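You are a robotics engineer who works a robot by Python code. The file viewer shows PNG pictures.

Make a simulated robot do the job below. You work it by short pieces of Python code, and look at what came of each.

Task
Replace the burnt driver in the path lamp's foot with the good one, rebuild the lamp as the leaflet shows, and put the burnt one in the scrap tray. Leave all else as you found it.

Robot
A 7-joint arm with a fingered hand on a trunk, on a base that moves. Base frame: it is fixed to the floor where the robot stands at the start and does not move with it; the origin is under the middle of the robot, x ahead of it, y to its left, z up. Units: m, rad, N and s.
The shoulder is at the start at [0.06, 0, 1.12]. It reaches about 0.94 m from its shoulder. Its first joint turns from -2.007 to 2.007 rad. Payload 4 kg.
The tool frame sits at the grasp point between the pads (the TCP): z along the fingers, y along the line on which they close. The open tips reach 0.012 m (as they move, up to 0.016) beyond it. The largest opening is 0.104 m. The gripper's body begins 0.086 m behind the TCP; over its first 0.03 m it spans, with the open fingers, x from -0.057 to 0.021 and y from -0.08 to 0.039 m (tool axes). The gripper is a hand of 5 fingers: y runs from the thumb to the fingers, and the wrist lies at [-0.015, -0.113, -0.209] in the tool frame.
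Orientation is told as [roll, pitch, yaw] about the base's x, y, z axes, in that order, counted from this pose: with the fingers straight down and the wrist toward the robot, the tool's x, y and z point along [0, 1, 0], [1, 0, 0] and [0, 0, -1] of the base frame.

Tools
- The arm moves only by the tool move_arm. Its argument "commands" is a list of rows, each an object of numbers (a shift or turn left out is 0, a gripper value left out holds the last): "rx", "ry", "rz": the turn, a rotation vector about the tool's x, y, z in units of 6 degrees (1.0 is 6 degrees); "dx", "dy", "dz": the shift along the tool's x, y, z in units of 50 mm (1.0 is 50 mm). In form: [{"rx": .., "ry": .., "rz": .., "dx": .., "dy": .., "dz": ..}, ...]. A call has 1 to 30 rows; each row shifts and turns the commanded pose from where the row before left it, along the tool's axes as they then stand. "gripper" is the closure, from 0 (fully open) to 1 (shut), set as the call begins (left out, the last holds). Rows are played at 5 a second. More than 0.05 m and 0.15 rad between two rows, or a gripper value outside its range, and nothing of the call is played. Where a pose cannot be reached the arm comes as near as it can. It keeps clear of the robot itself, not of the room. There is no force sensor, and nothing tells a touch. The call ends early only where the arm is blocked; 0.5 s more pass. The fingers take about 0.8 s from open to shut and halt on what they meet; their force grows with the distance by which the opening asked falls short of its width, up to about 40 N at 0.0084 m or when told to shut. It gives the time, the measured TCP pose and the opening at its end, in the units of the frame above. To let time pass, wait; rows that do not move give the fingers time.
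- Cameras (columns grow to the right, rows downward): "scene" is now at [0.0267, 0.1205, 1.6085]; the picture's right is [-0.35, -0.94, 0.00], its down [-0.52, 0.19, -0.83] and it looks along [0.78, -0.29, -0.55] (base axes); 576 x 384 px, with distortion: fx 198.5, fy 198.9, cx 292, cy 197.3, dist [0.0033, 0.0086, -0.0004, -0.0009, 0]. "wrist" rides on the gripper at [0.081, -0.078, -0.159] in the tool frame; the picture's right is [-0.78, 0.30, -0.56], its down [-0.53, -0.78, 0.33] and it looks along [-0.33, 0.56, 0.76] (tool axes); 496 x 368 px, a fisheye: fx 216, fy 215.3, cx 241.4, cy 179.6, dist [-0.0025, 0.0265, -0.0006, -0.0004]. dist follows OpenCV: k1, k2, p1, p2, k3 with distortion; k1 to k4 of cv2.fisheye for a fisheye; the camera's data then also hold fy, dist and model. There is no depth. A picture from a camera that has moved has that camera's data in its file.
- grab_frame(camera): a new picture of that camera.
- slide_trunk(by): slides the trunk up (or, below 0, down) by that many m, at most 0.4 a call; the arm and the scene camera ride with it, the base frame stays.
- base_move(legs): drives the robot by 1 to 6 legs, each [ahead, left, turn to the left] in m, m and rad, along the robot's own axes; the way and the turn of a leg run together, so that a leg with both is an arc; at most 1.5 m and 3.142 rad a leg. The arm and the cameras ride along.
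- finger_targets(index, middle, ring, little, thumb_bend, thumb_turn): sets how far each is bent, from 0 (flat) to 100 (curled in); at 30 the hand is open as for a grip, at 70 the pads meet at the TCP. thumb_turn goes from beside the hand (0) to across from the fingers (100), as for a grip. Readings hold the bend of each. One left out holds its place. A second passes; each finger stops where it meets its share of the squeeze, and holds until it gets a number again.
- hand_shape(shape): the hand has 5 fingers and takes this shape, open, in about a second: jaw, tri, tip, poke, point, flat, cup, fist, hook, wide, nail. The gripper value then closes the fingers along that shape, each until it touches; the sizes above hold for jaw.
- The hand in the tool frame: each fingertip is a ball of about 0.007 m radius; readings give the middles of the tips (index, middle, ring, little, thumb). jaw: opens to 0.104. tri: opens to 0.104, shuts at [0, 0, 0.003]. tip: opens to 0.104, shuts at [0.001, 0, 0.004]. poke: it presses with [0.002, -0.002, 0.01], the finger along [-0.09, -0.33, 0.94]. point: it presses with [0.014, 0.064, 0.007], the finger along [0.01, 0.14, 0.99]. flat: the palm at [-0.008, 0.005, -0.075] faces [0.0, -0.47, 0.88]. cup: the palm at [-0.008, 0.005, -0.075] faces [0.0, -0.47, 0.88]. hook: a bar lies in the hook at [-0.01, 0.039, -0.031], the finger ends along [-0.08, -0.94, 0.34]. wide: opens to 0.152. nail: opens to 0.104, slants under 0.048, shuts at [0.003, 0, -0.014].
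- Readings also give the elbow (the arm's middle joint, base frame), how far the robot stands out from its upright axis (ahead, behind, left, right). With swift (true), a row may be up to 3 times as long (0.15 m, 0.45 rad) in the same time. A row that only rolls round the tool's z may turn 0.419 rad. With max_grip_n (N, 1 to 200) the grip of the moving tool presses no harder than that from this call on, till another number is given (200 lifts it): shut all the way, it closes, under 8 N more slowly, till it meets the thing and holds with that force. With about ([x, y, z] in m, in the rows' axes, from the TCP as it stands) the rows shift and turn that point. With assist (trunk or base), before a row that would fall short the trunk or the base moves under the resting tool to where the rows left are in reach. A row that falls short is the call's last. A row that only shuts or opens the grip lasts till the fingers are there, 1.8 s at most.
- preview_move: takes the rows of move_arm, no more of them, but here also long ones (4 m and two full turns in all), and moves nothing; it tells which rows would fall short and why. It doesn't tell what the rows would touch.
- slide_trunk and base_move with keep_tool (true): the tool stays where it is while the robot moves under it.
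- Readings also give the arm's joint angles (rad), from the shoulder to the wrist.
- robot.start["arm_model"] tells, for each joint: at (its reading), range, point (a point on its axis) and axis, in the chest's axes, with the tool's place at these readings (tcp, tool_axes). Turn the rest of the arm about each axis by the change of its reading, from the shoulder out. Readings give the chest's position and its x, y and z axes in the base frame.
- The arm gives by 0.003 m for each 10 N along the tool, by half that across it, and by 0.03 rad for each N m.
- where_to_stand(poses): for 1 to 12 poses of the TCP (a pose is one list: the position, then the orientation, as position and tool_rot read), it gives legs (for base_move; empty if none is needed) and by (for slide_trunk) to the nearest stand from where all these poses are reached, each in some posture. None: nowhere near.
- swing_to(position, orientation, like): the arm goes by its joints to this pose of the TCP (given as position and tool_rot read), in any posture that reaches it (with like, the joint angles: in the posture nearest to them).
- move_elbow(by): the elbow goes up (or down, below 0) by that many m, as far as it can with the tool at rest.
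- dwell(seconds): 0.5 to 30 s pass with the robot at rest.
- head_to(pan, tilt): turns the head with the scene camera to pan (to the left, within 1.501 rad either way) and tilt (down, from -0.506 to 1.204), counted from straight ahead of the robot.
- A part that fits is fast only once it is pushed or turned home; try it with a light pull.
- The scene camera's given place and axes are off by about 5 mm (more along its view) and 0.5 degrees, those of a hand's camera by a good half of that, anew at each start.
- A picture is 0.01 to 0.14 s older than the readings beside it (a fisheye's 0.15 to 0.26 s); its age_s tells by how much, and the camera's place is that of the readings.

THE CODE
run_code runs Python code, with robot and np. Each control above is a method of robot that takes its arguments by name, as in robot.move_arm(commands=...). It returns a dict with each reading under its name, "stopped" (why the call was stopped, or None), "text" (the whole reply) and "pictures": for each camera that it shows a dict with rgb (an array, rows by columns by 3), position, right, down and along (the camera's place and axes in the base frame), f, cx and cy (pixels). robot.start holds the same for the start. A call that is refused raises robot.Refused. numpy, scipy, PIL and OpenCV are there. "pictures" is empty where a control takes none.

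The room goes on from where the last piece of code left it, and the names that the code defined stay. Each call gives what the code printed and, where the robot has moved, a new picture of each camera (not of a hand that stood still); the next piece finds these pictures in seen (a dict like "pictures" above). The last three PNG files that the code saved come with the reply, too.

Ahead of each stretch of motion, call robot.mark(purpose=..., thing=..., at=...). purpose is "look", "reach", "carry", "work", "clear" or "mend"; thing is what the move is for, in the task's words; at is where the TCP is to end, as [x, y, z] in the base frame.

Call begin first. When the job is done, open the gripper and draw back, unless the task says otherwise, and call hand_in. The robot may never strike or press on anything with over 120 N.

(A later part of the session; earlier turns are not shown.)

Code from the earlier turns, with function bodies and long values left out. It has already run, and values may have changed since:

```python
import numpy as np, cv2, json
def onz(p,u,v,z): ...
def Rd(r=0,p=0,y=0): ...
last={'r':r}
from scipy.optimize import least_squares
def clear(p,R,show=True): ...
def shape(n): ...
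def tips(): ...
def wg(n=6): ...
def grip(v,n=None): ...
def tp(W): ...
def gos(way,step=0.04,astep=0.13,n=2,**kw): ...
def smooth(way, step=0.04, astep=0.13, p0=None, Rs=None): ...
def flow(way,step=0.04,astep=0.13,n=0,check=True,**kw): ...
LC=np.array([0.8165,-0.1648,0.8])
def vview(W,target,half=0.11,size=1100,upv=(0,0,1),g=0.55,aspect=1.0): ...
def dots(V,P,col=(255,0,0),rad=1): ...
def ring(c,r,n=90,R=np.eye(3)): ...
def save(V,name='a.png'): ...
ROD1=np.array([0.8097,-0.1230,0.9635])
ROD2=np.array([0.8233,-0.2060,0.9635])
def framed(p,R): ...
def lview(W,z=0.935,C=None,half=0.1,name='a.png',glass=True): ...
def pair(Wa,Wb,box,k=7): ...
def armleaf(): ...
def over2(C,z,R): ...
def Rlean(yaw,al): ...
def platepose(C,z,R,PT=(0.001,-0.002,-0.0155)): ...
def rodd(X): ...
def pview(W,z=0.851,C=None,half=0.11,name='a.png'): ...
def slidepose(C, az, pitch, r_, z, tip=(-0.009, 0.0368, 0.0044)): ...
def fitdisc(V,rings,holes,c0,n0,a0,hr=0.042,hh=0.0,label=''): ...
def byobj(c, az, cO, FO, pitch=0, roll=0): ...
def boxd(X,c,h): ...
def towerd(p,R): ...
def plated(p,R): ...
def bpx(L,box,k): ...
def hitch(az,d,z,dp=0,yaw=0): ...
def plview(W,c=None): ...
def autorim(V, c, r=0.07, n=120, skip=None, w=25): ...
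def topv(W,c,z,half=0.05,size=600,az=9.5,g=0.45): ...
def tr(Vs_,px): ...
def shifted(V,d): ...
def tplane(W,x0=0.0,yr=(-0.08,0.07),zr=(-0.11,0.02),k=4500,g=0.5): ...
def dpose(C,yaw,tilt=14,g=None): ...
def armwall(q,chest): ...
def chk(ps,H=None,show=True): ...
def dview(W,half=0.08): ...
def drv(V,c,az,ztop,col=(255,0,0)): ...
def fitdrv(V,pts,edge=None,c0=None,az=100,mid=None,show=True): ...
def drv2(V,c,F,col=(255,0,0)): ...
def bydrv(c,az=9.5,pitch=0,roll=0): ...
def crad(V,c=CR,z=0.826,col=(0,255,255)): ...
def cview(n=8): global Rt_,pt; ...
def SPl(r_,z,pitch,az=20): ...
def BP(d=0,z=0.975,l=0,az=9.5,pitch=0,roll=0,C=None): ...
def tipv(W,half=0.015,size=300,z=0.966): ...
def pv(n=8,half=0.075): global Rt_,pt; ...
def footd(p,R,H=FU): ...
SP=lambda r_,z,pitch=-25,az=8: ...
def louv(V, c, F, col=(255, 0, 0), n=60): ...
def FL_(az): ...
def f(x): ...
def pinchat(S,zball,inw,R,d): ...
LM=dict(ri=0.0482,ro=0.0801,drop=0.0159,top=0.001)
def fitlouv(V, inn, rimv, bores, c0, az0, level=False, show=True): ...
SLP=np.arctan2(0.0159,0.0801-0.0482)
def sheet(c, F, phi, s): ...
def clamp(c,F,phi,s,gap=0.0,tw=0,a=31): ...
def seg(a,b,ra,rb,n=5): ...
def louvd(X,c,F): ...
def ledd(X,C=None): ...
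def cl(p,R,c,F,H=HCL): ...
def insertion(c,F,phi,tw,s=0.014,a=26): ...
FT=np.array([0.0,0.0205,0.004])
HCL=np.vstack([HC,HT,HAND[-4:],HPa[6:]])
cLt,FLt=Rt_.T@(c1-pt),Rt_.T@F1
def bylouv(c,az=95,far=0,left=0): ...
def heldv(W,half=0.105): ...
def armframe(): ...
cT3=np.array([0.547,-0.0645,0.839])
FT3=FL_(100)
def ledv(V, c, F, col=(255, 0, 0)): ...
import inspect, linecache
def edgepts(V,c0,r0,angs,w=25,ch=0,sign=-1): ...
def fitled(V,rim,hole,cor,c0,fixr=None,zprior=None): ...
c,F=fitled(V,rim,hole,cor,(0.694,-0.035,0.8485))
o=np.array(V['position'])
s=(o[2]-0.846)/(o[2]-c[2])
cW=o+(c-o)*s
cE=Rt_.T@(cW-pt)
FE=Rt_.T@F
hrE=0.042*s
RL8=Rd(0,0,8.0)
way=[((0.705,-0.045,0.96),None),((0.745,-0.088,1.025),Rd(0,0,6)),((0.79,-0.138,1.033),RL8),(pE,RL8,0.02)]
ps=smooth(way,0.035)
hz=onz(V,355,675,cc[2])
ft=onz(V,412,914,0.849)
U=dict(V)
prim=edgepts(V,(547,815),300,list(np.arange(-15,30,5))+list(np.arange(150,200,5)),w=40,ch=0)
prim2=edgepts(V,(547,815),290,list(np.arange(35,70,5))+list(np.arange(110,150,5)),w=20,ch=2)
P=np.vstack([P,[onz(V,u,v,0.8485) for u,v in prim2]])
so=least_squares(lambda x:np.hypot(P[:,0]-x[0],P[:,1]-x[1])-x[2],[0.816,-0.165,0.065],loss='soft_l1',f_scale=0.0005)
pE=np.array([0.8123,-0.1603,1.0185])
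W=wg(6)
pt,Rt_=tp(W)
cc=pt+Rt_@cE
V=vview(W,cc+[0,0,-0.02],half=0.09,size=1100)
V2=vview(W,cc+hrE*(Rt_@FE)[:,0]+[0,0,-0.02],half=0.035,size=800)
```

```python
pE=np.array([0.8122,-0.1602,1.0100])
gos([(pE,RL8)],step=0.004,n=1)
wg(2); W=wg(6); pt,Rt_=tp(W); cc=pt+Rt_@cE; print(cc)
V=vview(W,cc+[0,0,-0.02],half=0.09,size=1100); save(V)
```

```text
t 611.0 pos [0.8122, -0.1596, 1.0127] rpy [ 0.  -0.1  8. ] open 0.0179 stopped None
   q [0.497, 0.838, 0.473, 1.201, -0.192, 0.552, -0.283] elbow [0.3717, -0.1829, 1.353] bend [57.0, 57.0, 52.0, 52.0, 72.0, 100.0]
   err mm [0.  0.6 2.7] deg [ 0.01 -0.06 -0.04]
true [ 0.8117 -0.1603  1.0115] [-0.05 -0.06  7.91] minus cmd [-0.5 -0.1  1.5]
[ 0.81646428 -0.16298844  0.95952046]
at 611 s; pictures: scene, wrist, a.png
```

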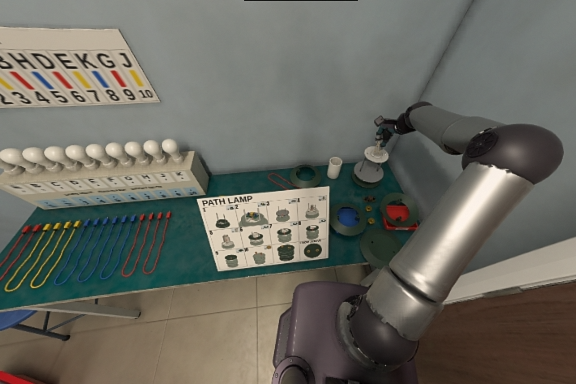

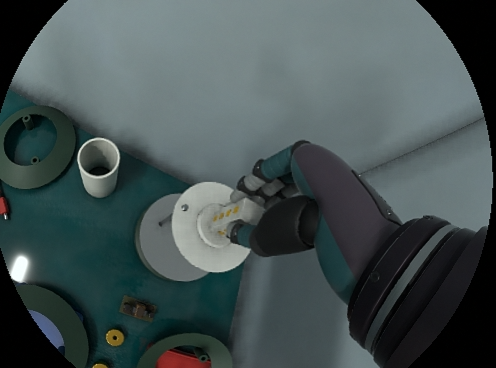

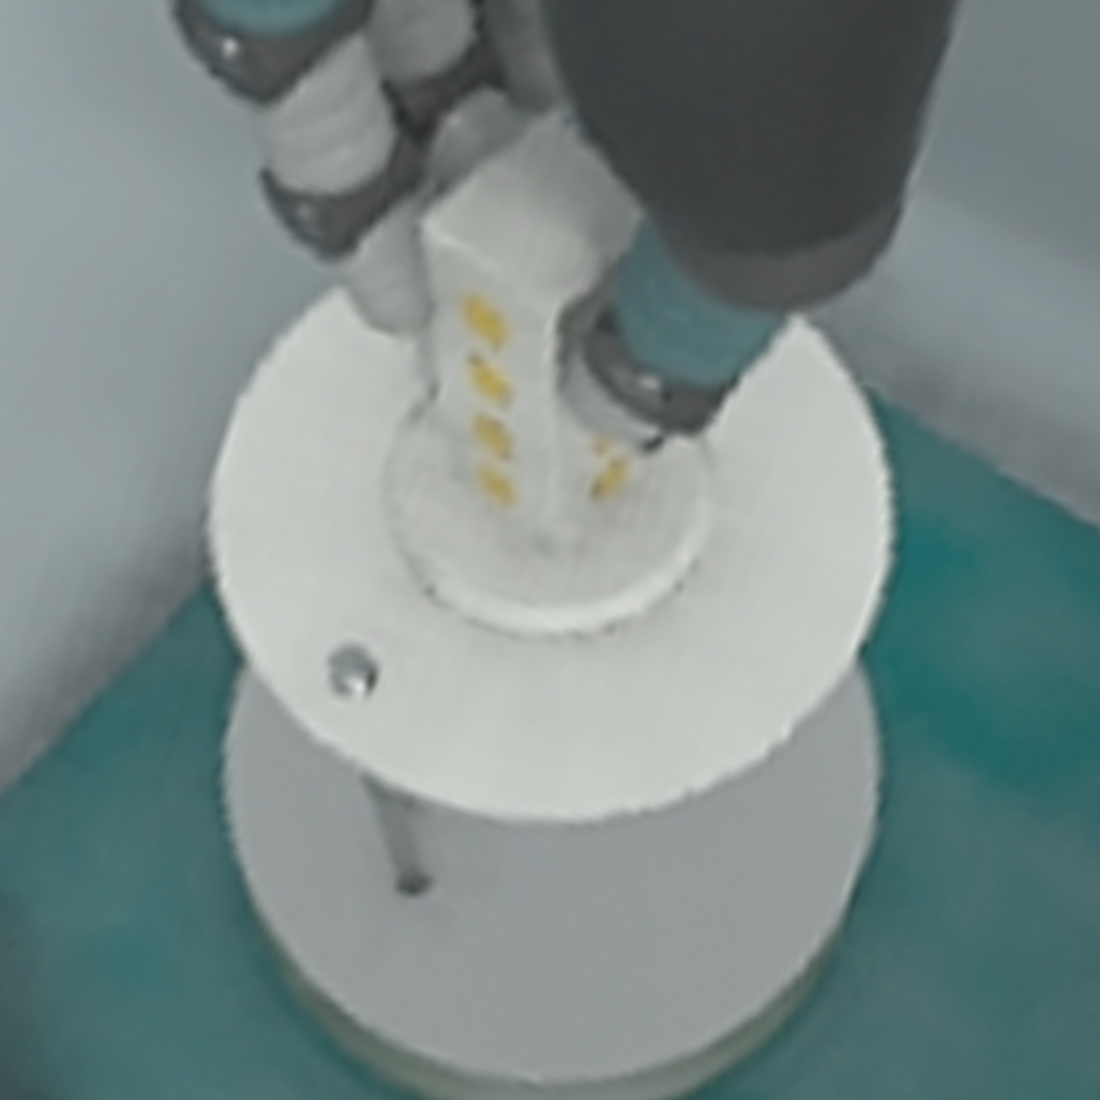

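```python
print(last['r']['fingertips'])
gos([((0.8122,-0.1605,0.990),RL8,0.01),((0.8122,-0.1610,0.925),RL8,0.016),((0.8122,-0.1612,0.9045),RL8,0.007)],n=1)
wg(2); W=wg(6); pt,Rt_=tp(W); cc=pt+Rt_@cE; print(cc)
V=vview(W,cc+[0,0,0.0],half=0.10,size=1100); save(V)
```

```text
[[0.0075, 0.0219, 0.0061], [-0.0126, 0.0218, 0.0057], [-0.0266, 0.0324, -0.0005], [-0.043, 0.0331, -0.012], [-0.0012, -0.0104, 0.0043]]
t 613.6 pos [0.8126, -0.1609, 0.9066] rpy [ 0.  -0.1  8.1] open 0.018 stopped None
   q [0.482, 0.998, 0.433, 1.243, -0.216, 0.353, -0.305] elbow [0.4099, -0.1952, 1.3098] bend [57.0, 57.0, 52.0, 52.0, 72.0, 100.0]
   err mm [0.4 0.3 2.1] deg [ 0.01 -0.06  0.08]
true [ 0.8115 -0.1612  0.9058] [-0.07 -0.17  7.89] minus cmd [-0.7  0.   1.3]
[ 0.81632845 -0.16391895  0.85389061]
at 614 s; pictures: scene, wrist, a.png
```

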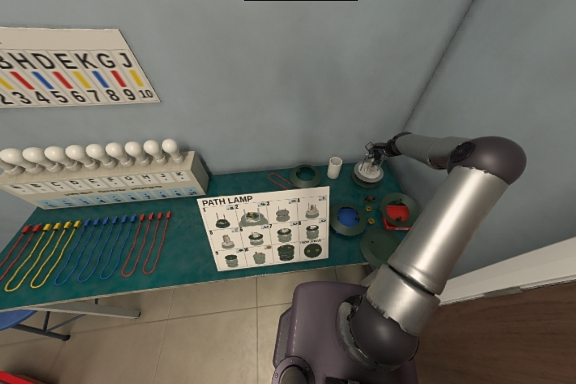

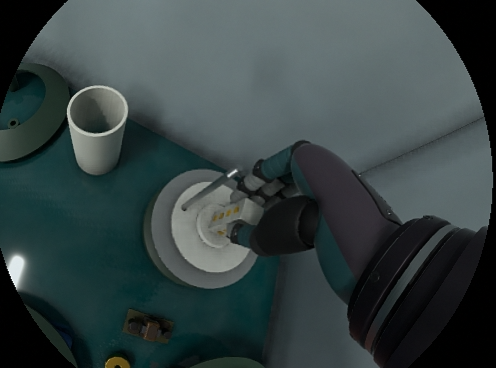

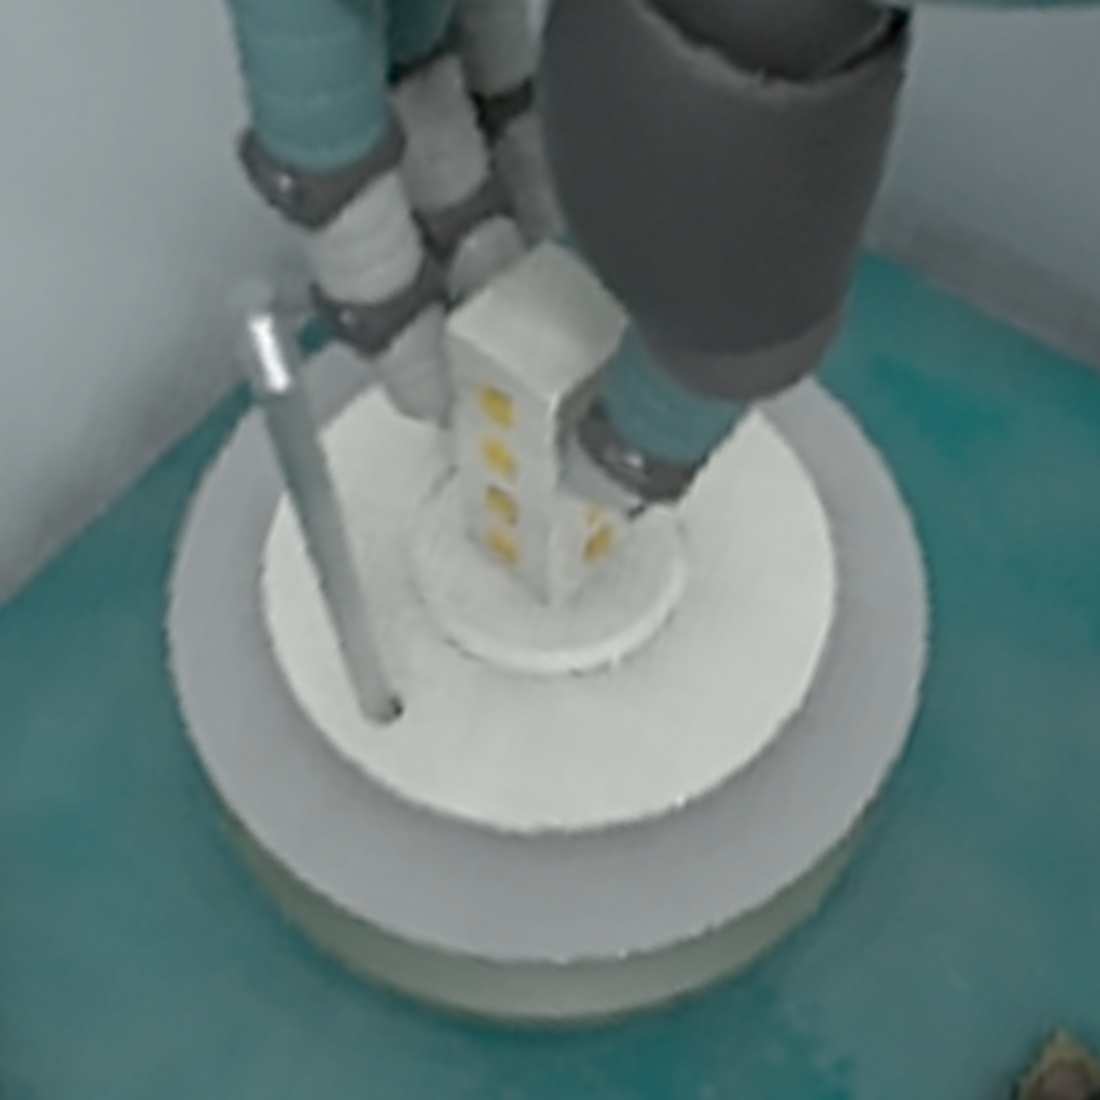

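```python
keys=sorted([k for k in linecache.cache if k.startswith('code')],key=lambda s:int(s[4:]))
print(keys[-3:])
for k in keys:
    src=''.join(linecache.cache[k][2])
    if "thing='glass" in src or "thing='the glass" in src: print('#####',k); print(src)
VG=vview(W,(0.8115,0.005,0.86),half=0.07,size=900)
dots(VG,ring((0.8115,0.005,0.893),0.029,60)); dots(VG,ring((0.8115,0.005,0.80),0.029,60),(0,0,255)); save(VG)
```

```text
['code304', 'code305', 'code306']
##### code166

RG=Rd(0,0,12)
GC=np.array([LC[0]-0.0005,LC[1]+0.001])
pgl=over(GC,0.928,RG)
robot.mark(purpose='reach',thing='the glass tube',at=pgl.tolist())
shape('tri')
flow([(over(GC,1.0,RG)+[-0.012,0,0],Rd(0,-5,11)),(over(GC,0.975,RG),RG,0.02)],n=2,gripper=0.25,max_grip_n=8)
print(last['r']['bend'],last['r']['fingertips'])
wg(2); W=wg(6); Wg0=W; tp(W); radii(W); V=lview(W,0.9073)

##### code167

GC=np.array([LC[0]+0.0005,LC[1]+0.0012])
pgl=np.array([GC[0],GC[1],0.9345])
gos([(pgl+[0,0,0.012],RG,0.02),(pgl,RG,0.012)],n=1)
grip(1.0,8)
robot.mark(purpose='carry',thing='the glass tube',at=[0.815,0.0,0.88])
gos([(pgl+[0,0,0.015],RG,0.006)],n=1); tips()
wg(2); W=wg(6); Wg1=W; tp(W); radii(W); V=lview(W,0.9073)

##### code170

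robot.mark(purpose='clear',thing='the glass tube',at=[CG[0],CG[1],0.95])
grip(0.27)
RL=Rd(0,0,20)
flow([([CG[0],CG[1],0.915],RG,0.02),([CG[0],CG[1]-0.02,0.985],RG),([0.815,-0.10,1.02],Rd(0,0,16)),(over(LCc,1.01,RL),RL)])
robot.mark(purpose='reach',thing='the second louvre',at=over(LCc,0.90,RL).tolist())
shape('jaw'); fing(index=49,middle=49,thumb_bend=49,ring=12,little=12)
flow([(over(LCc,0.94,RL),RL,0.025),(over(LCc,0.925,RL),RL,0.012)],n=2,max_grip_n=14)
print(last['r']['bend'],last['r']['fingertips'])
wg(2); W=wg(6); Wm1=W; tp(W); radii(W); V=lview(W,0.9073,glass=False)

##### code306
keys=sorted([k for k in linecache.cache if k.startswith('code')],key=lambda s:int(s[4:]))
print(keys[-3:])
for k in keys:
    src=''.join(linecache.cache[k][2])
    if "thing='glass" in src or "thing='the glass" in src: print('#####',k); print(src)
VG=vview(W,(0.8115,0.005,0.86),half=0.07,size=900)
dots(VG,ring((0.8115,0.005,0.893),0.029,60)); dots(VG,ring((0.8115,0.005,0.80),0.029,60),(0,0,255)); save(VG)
at 614 s; pictures: a.png
```

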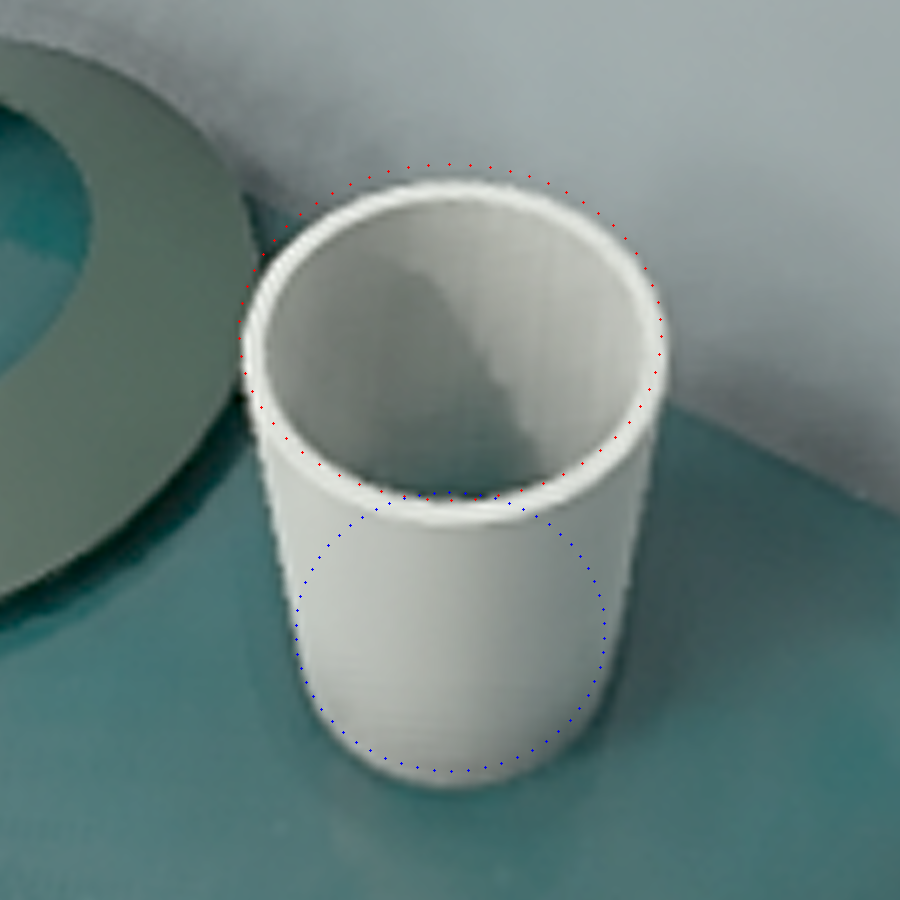

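```python
pr=edgepts(VG,(455,350),190,np.arange(-170,-5,10),w=30,ch=0); pr2=np.array([(245,345),(668,340),(455,524),(330,485),(590,478)])
P=np.array([onz(VG,u,v,0.892) for u,v in np.vstack([pr,pr2])])
so=least_squares(lambda x:np.hypot(P[:,0]-x[0],P[:,1]-x[1])-x[2],[0.81,0,0.029],loss='soft_l1',f_scale=0.0005); print(so.x.round(4))
CG=so.x[:2]; RG=Rd(0,0,12)
pg=np.array([CG[0]+0.001,CG[1]+0.001,0.881])
way=[((0.812,-0.158,0.935),RL8),((0.810,-0.11,0.95),Rd(0,0,9)),((pg[0],-0.025,0.935),Rd(0,0,11)),(pg+[0,0,0.025],RG,0.025),(pg,RG,0.015)]
ps=smooth(way,0.04); print(min(clear(p,R,False) for p,R in ps))
gos([((0.8125,-0.1612,0.9030),RL8)],n=0)
robot.mark(purpose='clear',thing='LED module',at=[0.812,-0.158,0.935])
shape('tri')
robot.mark(purpose='reach',thing='the glass tube',at=pg.tolist())
flow(way,0.04,n=1,gripper=0.2,max_grip_n=8); tips()
wg(2); W=wg(6); pt,Rt_=tp(W)
V=vview(W,(CG[0],CG[1],0.87),half=0.08,size=900); dots(V,ring((CG[0],CG[1],0.892),0.029,60)); save(V)
```

```text
[0.8104 0.0028 0.029 ]
0.014199961531550169
t 614.4 pos [0.8131, -0.16, 0.9061] rpy [-0.1 -0.2  8. ] open 0.018 stopped None
   q [0.48, 1.0, 0.431, 1.244, -0.216, 0.349, -0.305] elbow [0.4097, -0.194, 1.3067] bend [57.0, 57.0, 52.0, 52.0, 72.0, 100.0]
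   err mm [0.6 1.2 3.1] deg [-0.09 -0.19 -0.04]
tri 0.0986 [30.0, 32.0, 94.0, 93.0, 33.0, 98.0] [[0.0089, 0.058, 0.0036], [-0.009, 0.0565, 0.0054], [-0.0249, -0.0072, -0.052], [-0.0362, -0.0076, -0.0573], [-0.0014, -0.0577, 0.0027]]
t 618.4 pos [0.8128, 0.0012, 0.8833] rpy [ 0.1  0.2 11.8] open 0.0816 stopped None
   q [0.101, 0.983, 0.237, 1.299, -0.23, 0.244, -0.031] elbow [0.4389, -0.0892, 1.309] bend [38.0, 38.0, 95.0, 96.0, 39.0, 99.0]
   err mm [ 1.4 -2.6  2.3] deg [ 0.01  0.24 -0.2 ]
tips [[0.0091, 0.0487, 0.0039], [-0.0087, 0.0491, 0.0034], [-0.0248, -0.0064, -0.0545], [-0.0357, -0.0076, -0.0624], [-0.0001, -0.0489, 0.0036]] open 0.0816
true [0.8122 0.0022 0.8814] [ 0.14  0.12 11.78] minus cmd [ 0.8 -1.6  0.4]
at 618 s; pictures: scene, wrist, a.png
```

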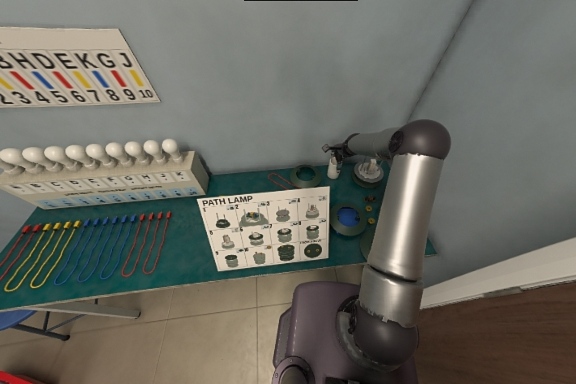

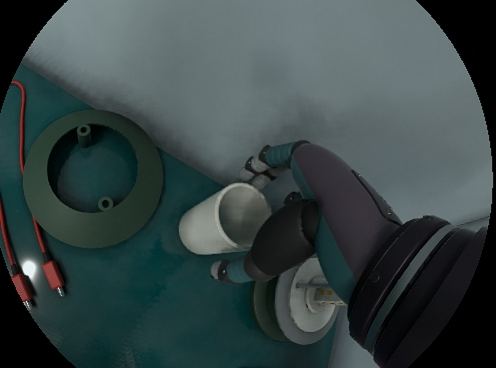

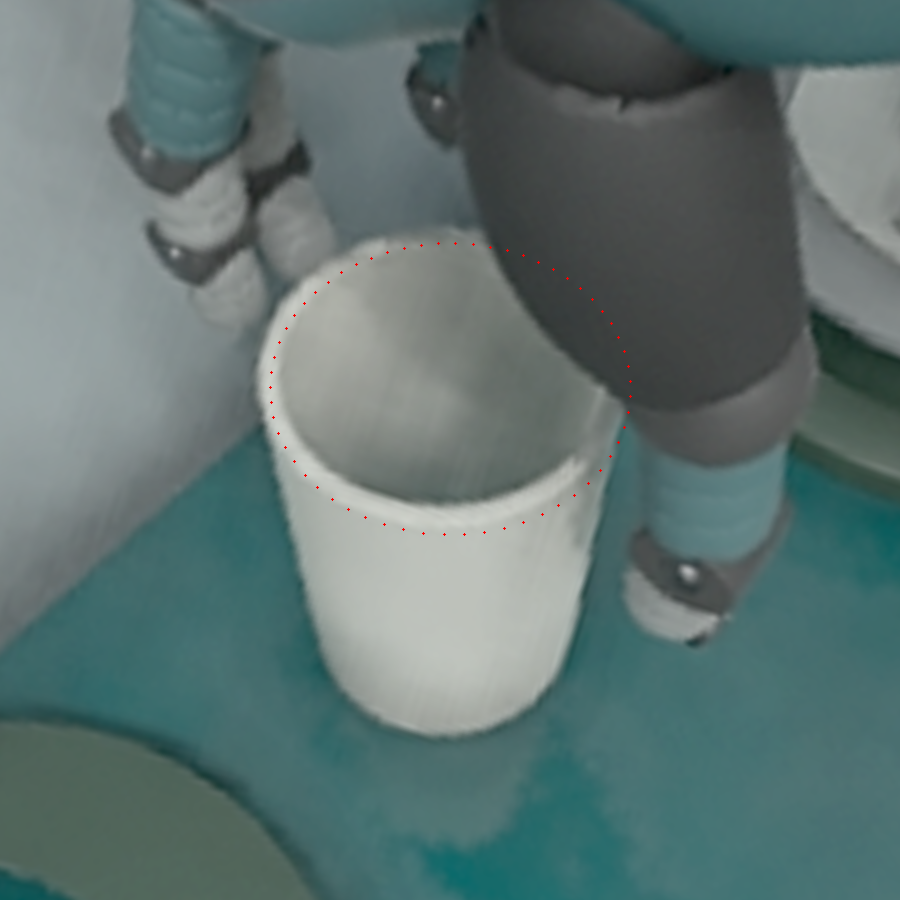

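```python
grip(1.0,8)
# glass bottom = TCP z - 0.081; it must pass over the left rod tip (0.965) or enter between the rods from the front
pG=np.array([0.8165,-0.1638,1.012])
way=[((pg[0]-0.002,pg[1],0.92),RG),((0.775,-0.045,0.99),RG),((0.752,-0.115,1.012),RG),((0.775,-0.163,1.012),RG),((0.80,-0.1665,1.012),RG,0.025),(pG,RG,0.02)]
for p,R in smooth(way,0.04): print(p.round(3),round(np.hypot(*(p[:2]-ROD1[:2]))-0.0315,3),round(np.hypot(*(p[:2]-ROD2[:2]))-0.0315,3))
way=[((pg[0],pg[1],0.92),RG),((0.812,-0.02,1.01),RG),((0.813,-0.07,1.058),RG),((0.815,-0.135,1.06),RG),((0.8165,-0.1638,1.052),RG,0.02)]
for p,R in smooth(way,0.04): print(p.round(3),round(np.hypot(*(p[:2]-ROD1[:2]))-0.0315,3),round(p[2]-0.081-0.965,3))
```

```text
t 620.1 pos [0.8129, 0.0007, 0.8833] rpy [ 0.1  0.2 11.8] open 0.053 stopped None
   q [0.103, 0.983, 0.239, 1.299, -0.23, 0.246, -0.031] elbow [0.4389, -0.0892, 1.309] bend [49.0, 50.0, 97.0, 97.0, 50.0, 100.0]
tips [[0.0086, 0.0341, 0.0043], [-0.0092, 0.0332, 0.0042], [-0.0243, -0.0068, -0.0583], [-0.0358, -0.0084, -0.0636], [0.0002, -0.0344, 0.0034]] open 0.053
[0.81  0.004 0.918] 0.095 0.179
[ 0.8   -0.007  0.951] 0.085 0.169
[ 0.783 -0.031  0.98 ] 0.064 0.148
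[ 0.768 -0.059  0.997] 0.045 0.126
[ 0.755 -0.094  1.01 ] 0.03 0.1
[ 0.755 -0.131  1.012] 0.024 0.07
[ 0.775 -0.163  1.012] 0.022 0.033
[ 0.798 -0.166  1.012] 0.014 0.016
[ 0.816 -0.164  1.012] 0.01 0.011
[0.811 0.004 0.917] 0.095 -0.129
[ 0.812 -0.     0.954] 0.091 -0.092
[ 0.812 -0.011  0.99 ] 0.08 -0.056
[ 0.812 -0.026  1.021] 0.065 -0.025
[ 0.813 -0.053  1.051] 0.039 0.005
[ 0.813 -0.086  1.059] 0.006 0.013
[ 0.815 -0.125  1.06 ] -0.026 0.014
[ 0.816 -0.149  1.058] -0.005 0.012
[ 0.816 -0.164  1.052] 0.01 0.006
at 620 s; pictures: scene, wrist
```

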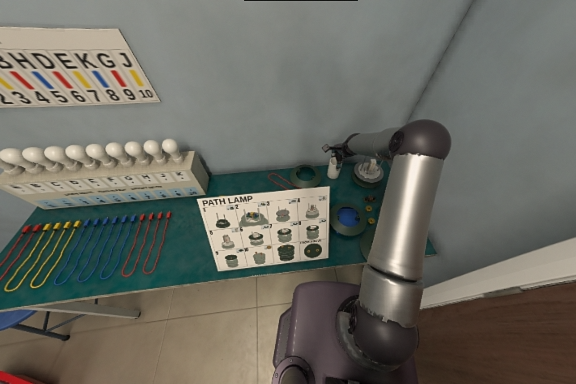

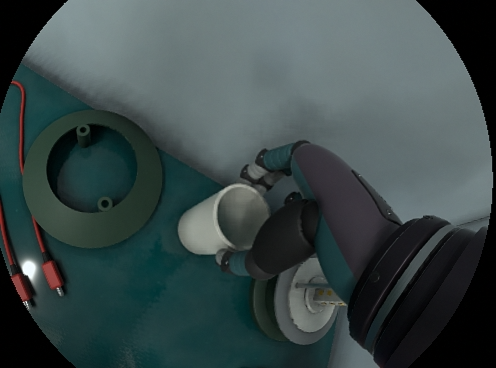

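```python
way=[((pg[0],pg[1],0.92),RG),((0.812,-0.02,1.01),RG),((0.813,-0.07,1.06),RG),((0.815,-0.135,1.062),RG),((0.8165,-0.1632,1.052),RG,0.02),((0.8165,-0.1635,1.008),RG,0.022)]
robot.mark(purpose='carry',thing='the glass tube',at=[0.8165,-0.1635,0.9345])
flow(way,0.04,n=1); tips()
wg(2); W=wg(6); pt,Rt_=tp(W)
V=vview(W,(LC[0],LC[1],0.93),half=0.09,size=1100); Vg=dict(V); Vg['rgb']=V['rgb'].copy()
dots(V,ring(pt+[0,0,0.011],0.029,60)); dots(V,ring(pt+[0,0,-0.081],0.029,60)); dots(V,ring((0.8165,-0.1638,0.854),0.0518,60),(0,0,255)); save(V)
```

```text
t 622.8 pos [0.8165, -0.1644, 1.0095] rpy [ 0.2  0.2 11.8] open 0.0518 stopped None
   q [0.511, 0.873, 0.487, 1.147, -0.133, 0.597, -0.412] elbow [0.3773, -0.1912, 1.3438] bend [50.0, 50.0, 100.0, 100.0, 50.0, 100.0]
   err mm [ 0.  -0.9  1.5] deg [ 0.12  0.26 -0.2 ]
tips [[0.009, 0.034, 0.0037], [-0.0092, 0.0332, 0.0042], [-0.0254, -0.0054, -0.0658], [-0.0365, -0.0061, -0.0699], [-0.0017, -0.0348, 0.003]] open 0.0518
true [ 0.8174 -0.1642  1.008 ] [ 0.15  0.16 11.72] minus cmd [ 0.9 -0.7 -0. ]
at 623 s; pictures: scene, wrist, a.png
```

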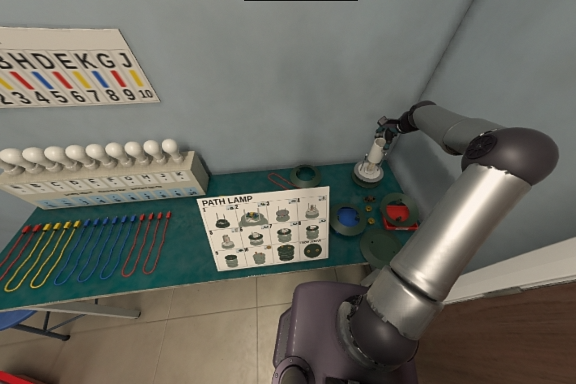

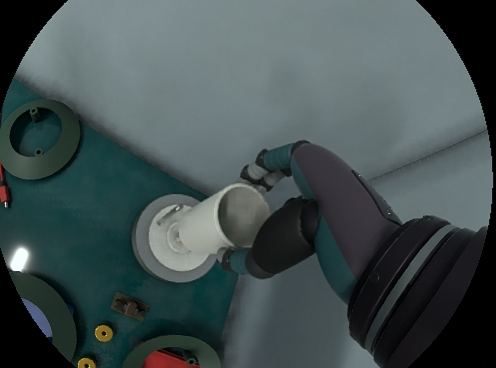

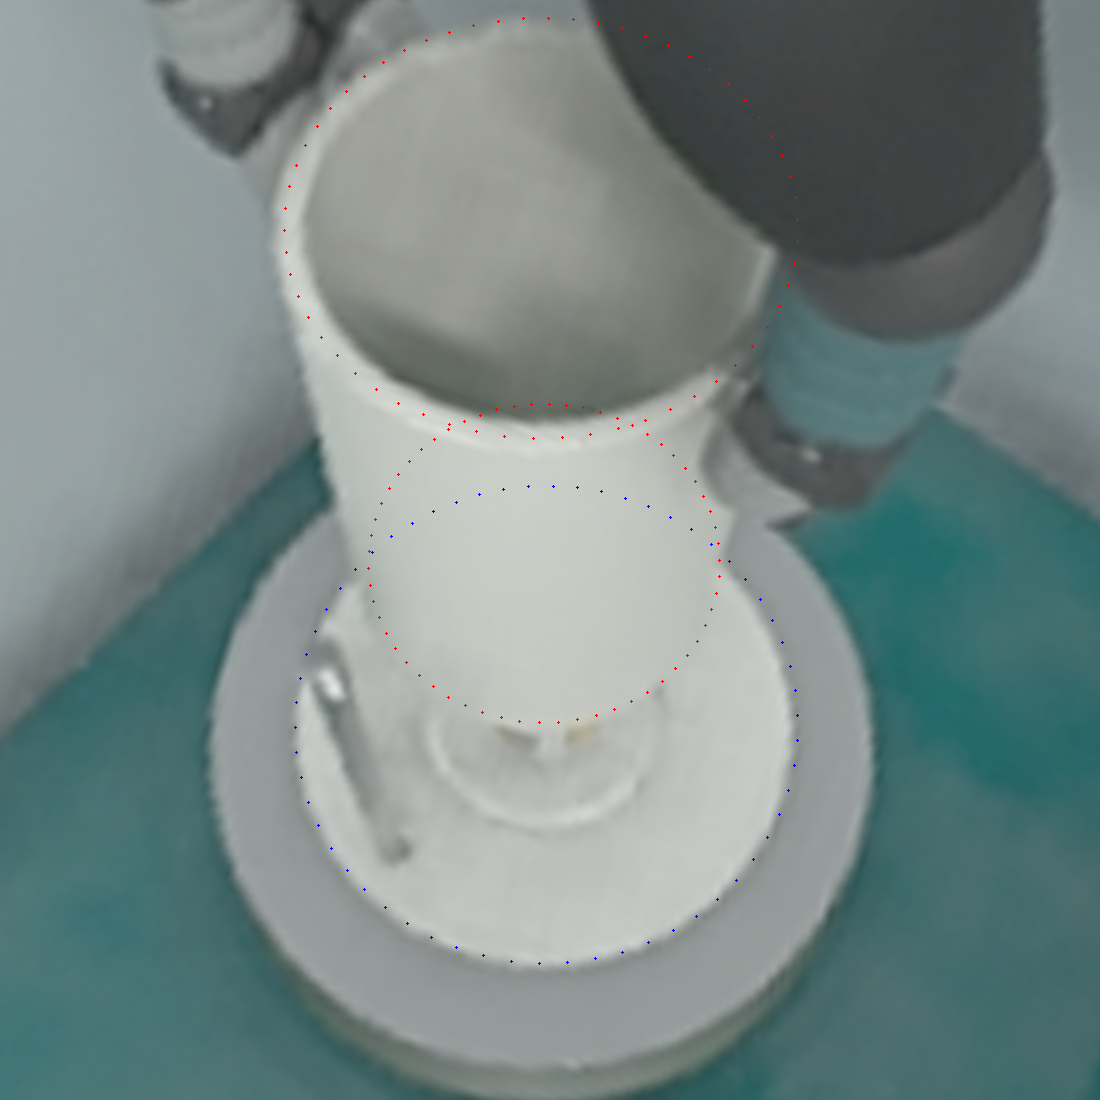

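```python
gos([((0.816,-0.1637,0.948),RG,0.018),((0.816,-0.1638,0.9345),RG,0.005)],n=1); tips()
wg(2); W=wg(6); pt,Rt_=tp(W)
V=vview(W,(LC[0],LC[1],0.89),half=0.09,size=1100)
dots(V,ring(pt+[0,0,0.011],0.029,60)); dots(V,ring((0.8165,-0.1638,0.854),0.029,60)); dots(V,ring((0.8165,-0.1638,0.854),0.0518,60),(0,0,255)); save(V)
```

```text
t 624.7 pos [0.817, -0.1647, 0.9359] rpy [ 0.1  0.2 11.8] open 0.0518 stopped None
   q [0.51, 0.976, 0.469, 1.194, -0.145, 0.452, -0.438] elbow [0.3999, -0.2, 1.3153] bend [50.0, 50.0, 100.0, 100.0, 50.0, 100.0]
   err mm [ 1.  -0.9  1.4] deg [ 0.01  0.24 -0.2 ]
tips [[0.009, 0.034, 0.0037], [-0.0092, 0.0332, 0.0042], [-0.0254, -0.0054, -0.0658], [-0.0365, -0.0061, -0.0699], [-0.0017, -0.0348, 0.003]] open 0.0518
true [ 0.8166 -0.1644  0.9344] [ 0.05  0.16 11.79] minus cmd [ 0.6 -0.6 -0.1]
at 625 s; pictures: scene, wrist, a.png
```

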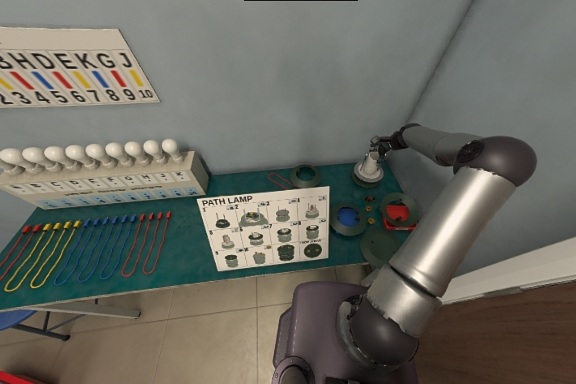

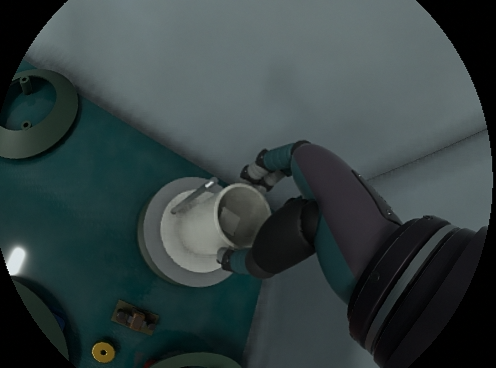

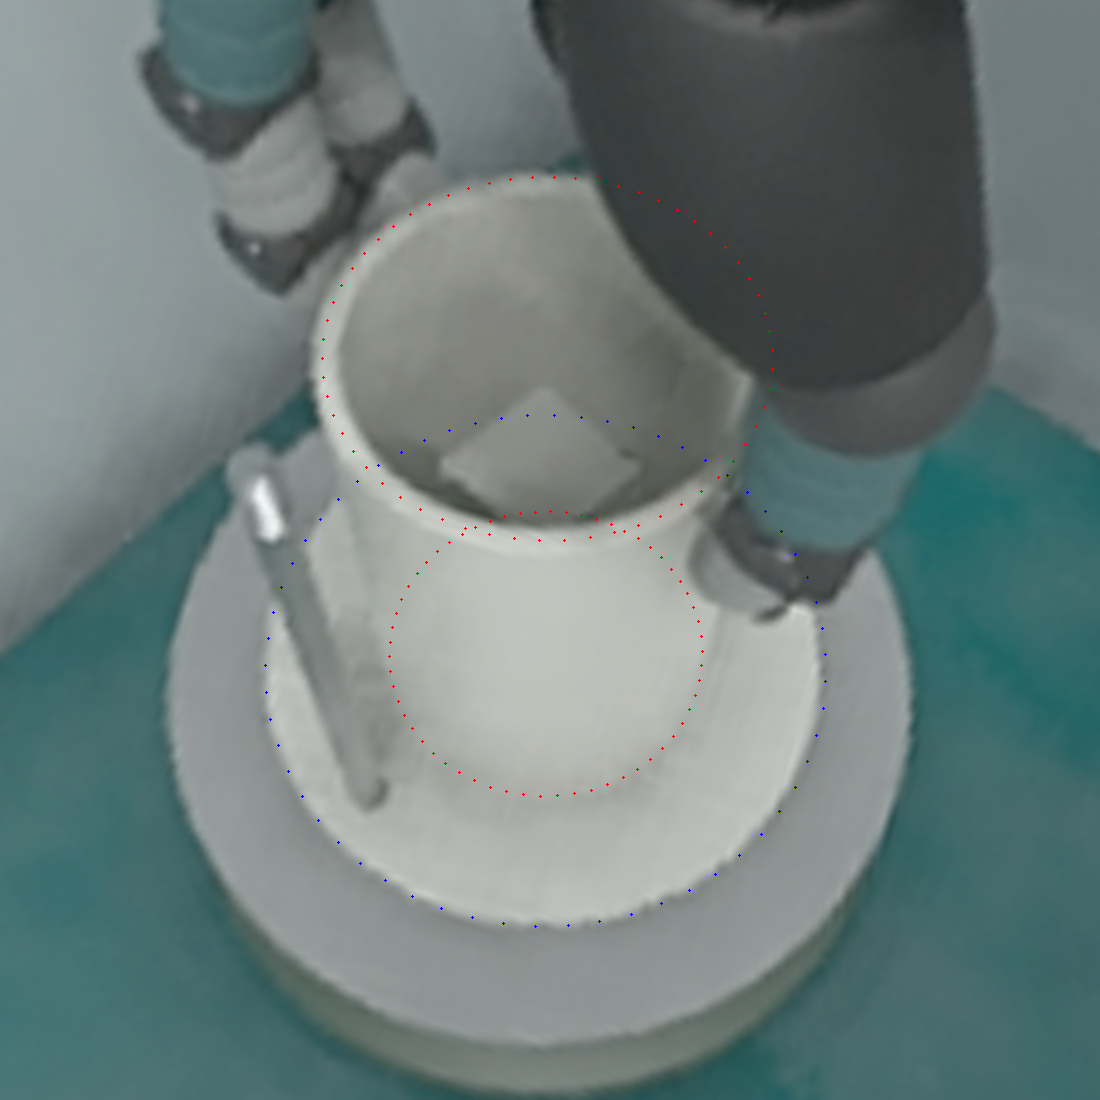

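```python
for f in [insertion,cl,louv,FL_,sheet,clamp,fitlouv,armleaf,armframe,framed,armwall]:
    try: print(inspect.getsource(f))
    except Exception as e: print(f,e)
print(LM); print(np.array(HCL).round(4)); print(cT3,FT3); print(cLt,FLt)
keys=sorted([k for k in linecache.cache if k.startswith('code')],key=lambda s:int(s[4:]))
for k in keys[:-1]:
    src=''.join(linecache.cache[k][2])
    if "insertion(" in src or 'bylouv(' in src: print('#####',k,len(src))
```

```text
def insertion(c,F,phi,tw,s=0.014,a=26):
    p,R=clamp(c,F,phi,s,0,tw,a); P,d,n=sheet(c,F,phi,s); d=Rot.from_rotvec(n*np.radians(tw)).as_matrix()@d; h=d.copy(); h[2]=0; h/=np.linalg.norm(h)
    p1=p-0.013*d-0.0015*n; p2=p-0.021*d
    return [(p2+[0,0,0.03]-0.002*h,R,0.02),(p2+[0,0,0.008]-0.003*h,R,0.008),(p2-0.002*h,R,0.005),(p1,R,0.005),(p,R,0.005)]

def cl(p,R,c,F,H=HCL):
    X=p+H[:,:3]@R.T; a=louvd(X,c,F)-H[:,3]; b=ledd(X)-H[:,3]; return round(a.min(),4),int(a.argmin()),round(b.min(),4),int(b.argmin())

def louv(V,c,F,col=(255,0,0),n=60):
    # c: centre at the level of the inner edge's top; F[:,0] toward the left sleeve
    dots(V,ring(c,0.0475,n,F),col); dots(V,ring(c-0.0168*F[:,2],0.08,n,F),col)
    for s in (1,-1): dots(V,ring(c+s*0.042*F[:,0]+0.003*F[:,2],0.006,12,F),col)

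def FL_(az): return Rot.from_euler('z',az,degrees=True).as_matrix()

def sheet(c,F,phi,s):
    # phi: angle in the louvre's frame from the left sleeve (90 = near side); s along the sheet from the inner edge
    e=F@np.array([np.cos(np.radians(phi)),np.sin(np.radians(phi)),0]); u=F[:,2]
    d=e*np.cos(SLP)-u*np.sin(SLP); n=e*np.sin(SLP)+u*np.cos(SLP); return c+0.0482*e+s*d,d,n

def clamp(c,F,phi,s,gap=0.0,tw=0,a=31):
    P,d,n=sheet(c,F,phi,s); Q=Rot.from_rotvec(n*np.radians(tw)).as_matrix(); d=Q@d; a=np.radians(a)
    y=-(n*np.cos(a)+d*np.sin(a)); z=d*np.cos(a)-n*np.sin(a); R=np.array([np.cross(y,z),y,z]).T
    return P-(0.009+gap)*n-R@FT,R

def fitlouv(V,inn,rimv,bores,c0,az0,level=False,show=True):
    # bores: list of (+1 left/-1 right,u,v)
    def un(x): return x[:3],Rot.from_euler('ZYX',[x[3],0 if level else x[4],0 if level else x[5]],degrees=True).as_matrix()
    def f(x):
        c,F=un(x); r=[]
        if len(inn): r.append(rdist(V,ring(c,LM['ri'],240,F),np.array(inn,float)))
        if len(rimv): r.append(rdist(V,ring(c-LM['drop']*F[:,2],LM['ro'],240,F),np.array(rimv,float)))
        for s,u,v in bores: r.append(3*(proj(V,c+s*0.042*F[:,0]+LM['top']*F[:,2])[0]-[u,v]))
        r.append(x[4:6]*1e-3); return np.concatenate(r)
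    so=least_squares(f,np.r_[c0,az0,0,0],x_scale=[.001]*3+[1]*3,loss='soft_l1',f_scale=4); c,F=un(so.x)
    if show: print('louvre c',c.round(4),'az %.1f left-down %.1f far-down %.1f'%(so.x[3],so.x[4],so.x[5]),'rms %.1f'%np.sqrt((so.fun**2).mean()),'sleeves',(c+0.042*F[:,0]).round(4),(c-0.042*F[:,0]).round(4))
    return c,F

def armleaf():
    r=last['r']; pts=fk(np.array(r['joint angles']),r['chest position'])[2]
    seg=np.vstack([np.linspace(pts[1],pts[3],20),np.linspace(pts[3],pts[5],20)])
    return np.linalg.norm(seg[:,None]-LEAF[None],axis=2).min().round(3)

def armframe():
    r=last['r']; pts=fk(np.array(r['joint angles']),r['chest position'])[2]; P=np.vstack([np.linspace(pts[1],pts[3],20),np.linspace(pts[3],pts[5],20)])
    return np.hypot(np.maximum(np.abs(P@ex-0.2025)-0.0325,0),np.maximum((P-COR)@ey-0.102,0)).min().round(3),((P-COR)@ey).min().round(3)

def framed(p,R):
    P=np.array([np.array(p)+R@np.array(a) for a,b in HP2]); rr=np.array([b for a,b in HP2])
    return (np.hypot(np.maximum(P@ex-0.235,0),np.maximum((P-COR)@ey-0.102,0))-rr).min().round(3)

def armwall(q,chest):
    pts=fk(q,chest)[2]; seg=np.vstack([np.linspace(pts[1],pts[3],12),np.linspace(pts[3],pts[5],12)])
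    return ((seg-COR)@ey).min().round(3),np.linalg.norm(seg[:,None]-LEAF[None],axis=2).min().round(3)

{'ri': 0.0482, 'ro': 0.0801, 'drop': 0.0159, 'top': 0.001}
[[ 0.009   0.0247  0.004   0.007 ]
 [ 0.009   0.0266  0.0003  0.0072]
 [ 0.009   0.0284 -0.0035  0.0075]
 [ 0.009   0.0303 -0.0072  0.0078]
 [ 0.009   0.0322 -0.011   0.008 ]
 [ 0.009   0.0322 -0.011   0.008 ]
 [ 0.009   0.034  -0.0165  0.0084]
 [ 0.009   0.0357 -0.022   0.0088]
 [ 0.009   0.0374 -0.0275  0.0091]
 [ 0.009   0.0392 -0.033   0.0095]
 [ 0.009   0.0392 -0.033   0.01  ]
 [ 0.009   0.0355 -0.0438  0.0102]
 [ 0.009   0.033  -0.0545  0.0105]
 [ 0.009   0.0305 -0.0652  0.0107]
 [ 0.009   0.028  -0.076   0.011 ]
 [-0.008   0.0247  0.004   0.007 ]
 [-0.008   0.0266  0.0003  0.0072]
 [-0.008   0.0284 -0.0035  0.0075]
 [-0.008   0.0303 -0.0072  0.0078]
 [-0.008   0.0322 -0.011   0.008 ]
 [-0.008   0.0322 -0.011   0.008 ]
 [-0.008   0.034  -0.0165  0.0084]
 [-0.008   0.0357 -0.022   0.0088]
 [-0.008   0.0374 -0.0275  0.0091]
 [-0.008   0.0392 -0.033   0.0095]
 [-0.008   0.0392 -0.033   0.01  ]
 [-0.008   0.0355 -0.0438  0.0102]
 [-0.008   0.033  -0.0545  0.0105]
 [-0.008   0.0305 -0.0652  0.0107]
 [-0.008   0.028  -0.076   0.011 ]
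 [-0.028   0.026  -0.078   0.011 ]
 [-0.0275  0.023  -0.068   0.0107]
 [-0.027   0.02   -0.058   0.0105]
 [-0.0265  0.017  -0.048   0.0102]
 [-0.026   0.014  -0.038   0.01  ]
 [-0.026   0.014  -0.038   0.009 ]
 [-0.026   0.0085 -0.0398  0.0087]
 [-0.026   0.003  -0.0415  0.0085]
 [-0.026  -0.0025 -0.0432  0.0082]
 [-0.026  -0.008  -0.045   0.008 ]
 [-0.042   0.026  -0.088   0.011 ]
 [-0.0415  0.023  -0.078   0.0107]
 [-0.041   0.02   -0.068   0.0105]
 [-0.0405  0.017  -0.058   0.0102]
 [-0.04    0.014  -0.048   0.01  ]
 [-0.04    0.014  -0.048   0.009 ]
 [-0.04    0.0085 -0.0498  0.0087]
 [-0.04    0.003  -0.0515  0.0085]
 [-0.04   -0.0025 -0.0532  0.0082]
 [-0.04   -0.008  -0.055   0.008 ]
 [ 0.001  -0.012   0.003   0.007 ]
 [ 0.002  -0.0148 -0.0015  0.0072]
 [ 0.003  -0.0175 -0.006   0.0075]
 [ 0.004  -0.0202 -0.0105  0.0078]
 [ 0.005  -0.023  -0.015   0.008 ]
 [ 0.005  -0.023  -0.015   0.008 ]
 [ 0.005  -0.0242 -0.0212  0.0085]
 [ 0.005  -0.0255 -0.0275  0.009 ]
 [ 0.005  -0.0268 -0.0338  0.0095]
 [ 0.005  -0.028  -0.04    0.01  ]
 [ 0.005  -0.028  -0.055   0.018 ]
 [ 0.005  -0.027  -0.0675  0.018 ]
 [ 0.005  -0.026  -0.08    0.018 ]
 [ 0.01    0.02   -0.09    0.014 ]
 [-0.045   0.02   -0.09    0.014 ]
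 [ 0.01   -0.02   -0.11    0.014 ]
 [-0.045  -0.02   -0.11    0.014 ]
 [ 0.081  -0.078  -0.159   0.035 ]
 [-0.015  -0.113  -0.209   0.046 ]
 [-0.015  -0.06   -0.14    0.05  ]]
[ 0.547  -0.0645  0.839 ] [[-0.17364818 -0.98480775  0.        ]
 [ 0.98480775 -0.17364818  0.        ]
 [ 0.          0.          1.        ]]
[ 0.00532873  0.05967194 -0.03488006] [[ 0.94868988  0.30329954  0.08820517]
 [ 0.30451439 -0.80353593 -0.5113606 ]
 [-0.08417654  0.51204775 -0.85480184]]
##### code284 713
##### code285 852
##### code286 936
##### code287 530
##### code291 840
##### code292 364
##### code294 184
at 625 s; pictures: none, as the robot has not moved
```

```python
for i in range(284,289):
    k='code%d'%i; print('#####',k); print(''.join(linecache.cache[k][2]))
print(FT,np.degrees(SLP))
```

```text
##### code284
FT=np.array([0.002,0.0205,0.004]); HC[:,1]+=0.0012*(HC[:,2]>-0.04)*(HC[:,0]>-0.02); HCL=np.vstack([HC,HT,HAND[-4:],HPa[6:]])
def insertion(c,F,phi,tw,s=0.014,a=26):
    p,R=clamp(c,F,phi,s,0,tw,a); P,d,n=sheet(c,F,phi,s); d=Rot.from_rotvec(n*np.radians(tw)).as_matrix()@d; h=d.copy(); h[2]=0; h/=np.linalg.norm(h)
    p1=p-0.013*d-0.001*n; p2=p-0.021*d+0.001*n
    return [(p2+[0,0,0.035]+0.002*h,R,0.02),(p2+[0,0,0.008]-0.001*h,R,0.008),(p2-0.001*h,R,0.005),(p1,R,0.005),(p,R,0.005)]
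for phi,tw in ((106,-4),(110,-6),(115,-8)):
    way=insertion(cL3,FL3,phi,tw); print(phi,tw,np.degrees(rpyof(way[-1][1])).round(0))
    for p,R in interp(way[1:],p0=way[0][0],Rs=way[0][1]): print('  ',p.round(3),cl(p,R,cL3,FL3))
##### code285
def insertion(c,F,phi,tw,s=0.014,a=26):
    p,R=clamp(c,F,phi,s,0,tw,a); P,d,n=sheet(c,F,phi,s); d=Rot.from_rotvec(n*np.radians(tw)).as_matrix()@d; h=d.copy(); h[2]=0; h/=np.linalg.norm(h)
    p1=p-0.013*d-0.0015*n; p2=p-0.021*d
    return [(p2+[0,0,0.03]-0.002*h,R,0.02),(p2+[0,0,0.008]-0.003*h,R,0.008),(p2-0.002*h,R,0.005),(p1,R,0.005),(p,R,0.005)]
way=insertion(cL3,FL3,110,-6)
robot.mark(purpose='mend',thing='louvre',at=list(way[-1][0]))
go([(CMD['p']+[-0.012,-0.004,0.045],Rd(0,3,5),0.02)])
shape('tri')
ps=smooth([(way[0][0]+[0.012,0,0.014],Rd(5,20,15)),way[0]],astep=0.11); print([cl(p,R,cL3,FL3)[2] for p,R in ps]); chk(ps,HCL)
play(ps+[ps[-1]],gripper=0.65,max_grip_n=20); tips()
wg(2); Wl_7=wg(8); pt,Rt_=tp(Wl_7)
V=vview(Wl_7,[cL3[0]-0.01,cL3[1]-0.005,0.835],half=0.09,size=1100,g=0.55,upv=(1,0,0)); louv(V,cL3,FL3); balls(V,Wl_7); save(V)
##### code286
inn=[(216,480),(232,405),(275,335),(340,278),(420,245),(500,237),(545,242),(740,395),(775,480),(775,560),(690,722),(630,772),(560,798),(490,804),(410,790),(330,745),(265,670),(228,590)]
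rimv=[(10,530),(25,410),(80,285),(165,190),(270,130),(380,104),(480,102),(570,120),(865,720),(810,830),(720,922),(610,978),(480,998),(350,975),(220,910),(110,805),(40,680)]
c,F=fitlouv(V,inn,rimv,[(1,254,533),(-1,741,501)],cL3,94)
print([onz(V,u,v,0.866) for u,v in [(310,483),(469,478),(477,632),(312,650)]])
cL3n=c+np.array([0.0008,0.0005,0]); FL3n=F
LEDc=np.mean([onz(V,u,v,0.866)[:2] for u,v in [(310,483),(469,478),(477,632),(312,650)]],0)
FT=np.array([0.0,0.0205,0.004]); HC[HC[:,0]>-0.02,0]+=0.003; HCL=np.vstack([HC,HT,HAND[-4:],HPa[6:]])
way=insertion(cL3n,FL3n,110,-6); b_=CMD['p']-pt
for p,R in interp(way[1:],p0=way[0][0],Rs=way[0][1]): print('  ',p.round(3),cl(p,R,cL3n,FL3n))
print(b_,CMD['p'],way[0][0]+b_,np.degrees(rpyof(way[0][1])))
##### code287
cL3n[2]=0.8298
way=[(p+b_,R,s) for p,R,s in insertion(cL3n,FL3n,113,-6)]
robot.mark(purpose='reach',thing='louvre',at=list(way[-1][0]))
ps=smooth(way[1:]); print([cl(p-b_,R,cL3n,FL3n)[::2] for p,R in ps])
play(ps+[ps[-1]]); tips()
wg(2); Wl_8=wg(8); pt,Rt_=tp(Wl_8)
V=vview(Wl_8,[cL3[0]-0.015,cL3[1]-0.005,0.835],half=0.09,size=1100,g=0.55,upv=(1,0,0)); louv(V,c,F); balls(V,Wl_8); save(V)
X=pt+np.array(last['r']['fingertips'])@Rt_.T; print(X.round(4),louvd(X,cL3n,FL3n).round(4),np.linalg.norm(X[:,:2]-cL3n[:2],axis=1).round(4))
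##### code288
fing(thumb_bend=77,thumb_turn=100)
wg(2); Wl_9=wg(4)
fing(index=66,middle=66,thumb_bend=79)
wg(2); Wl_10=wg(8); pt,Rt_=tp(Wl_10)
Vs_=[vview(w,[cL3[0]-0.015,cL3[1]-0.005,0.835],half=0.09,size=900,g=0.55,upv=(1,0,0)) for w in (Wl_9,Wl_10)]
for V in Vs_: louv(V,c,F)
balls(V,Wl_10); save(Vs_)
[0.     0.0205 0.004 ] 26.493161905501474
at 625 s; pictures: none, as the robot has not moved
```

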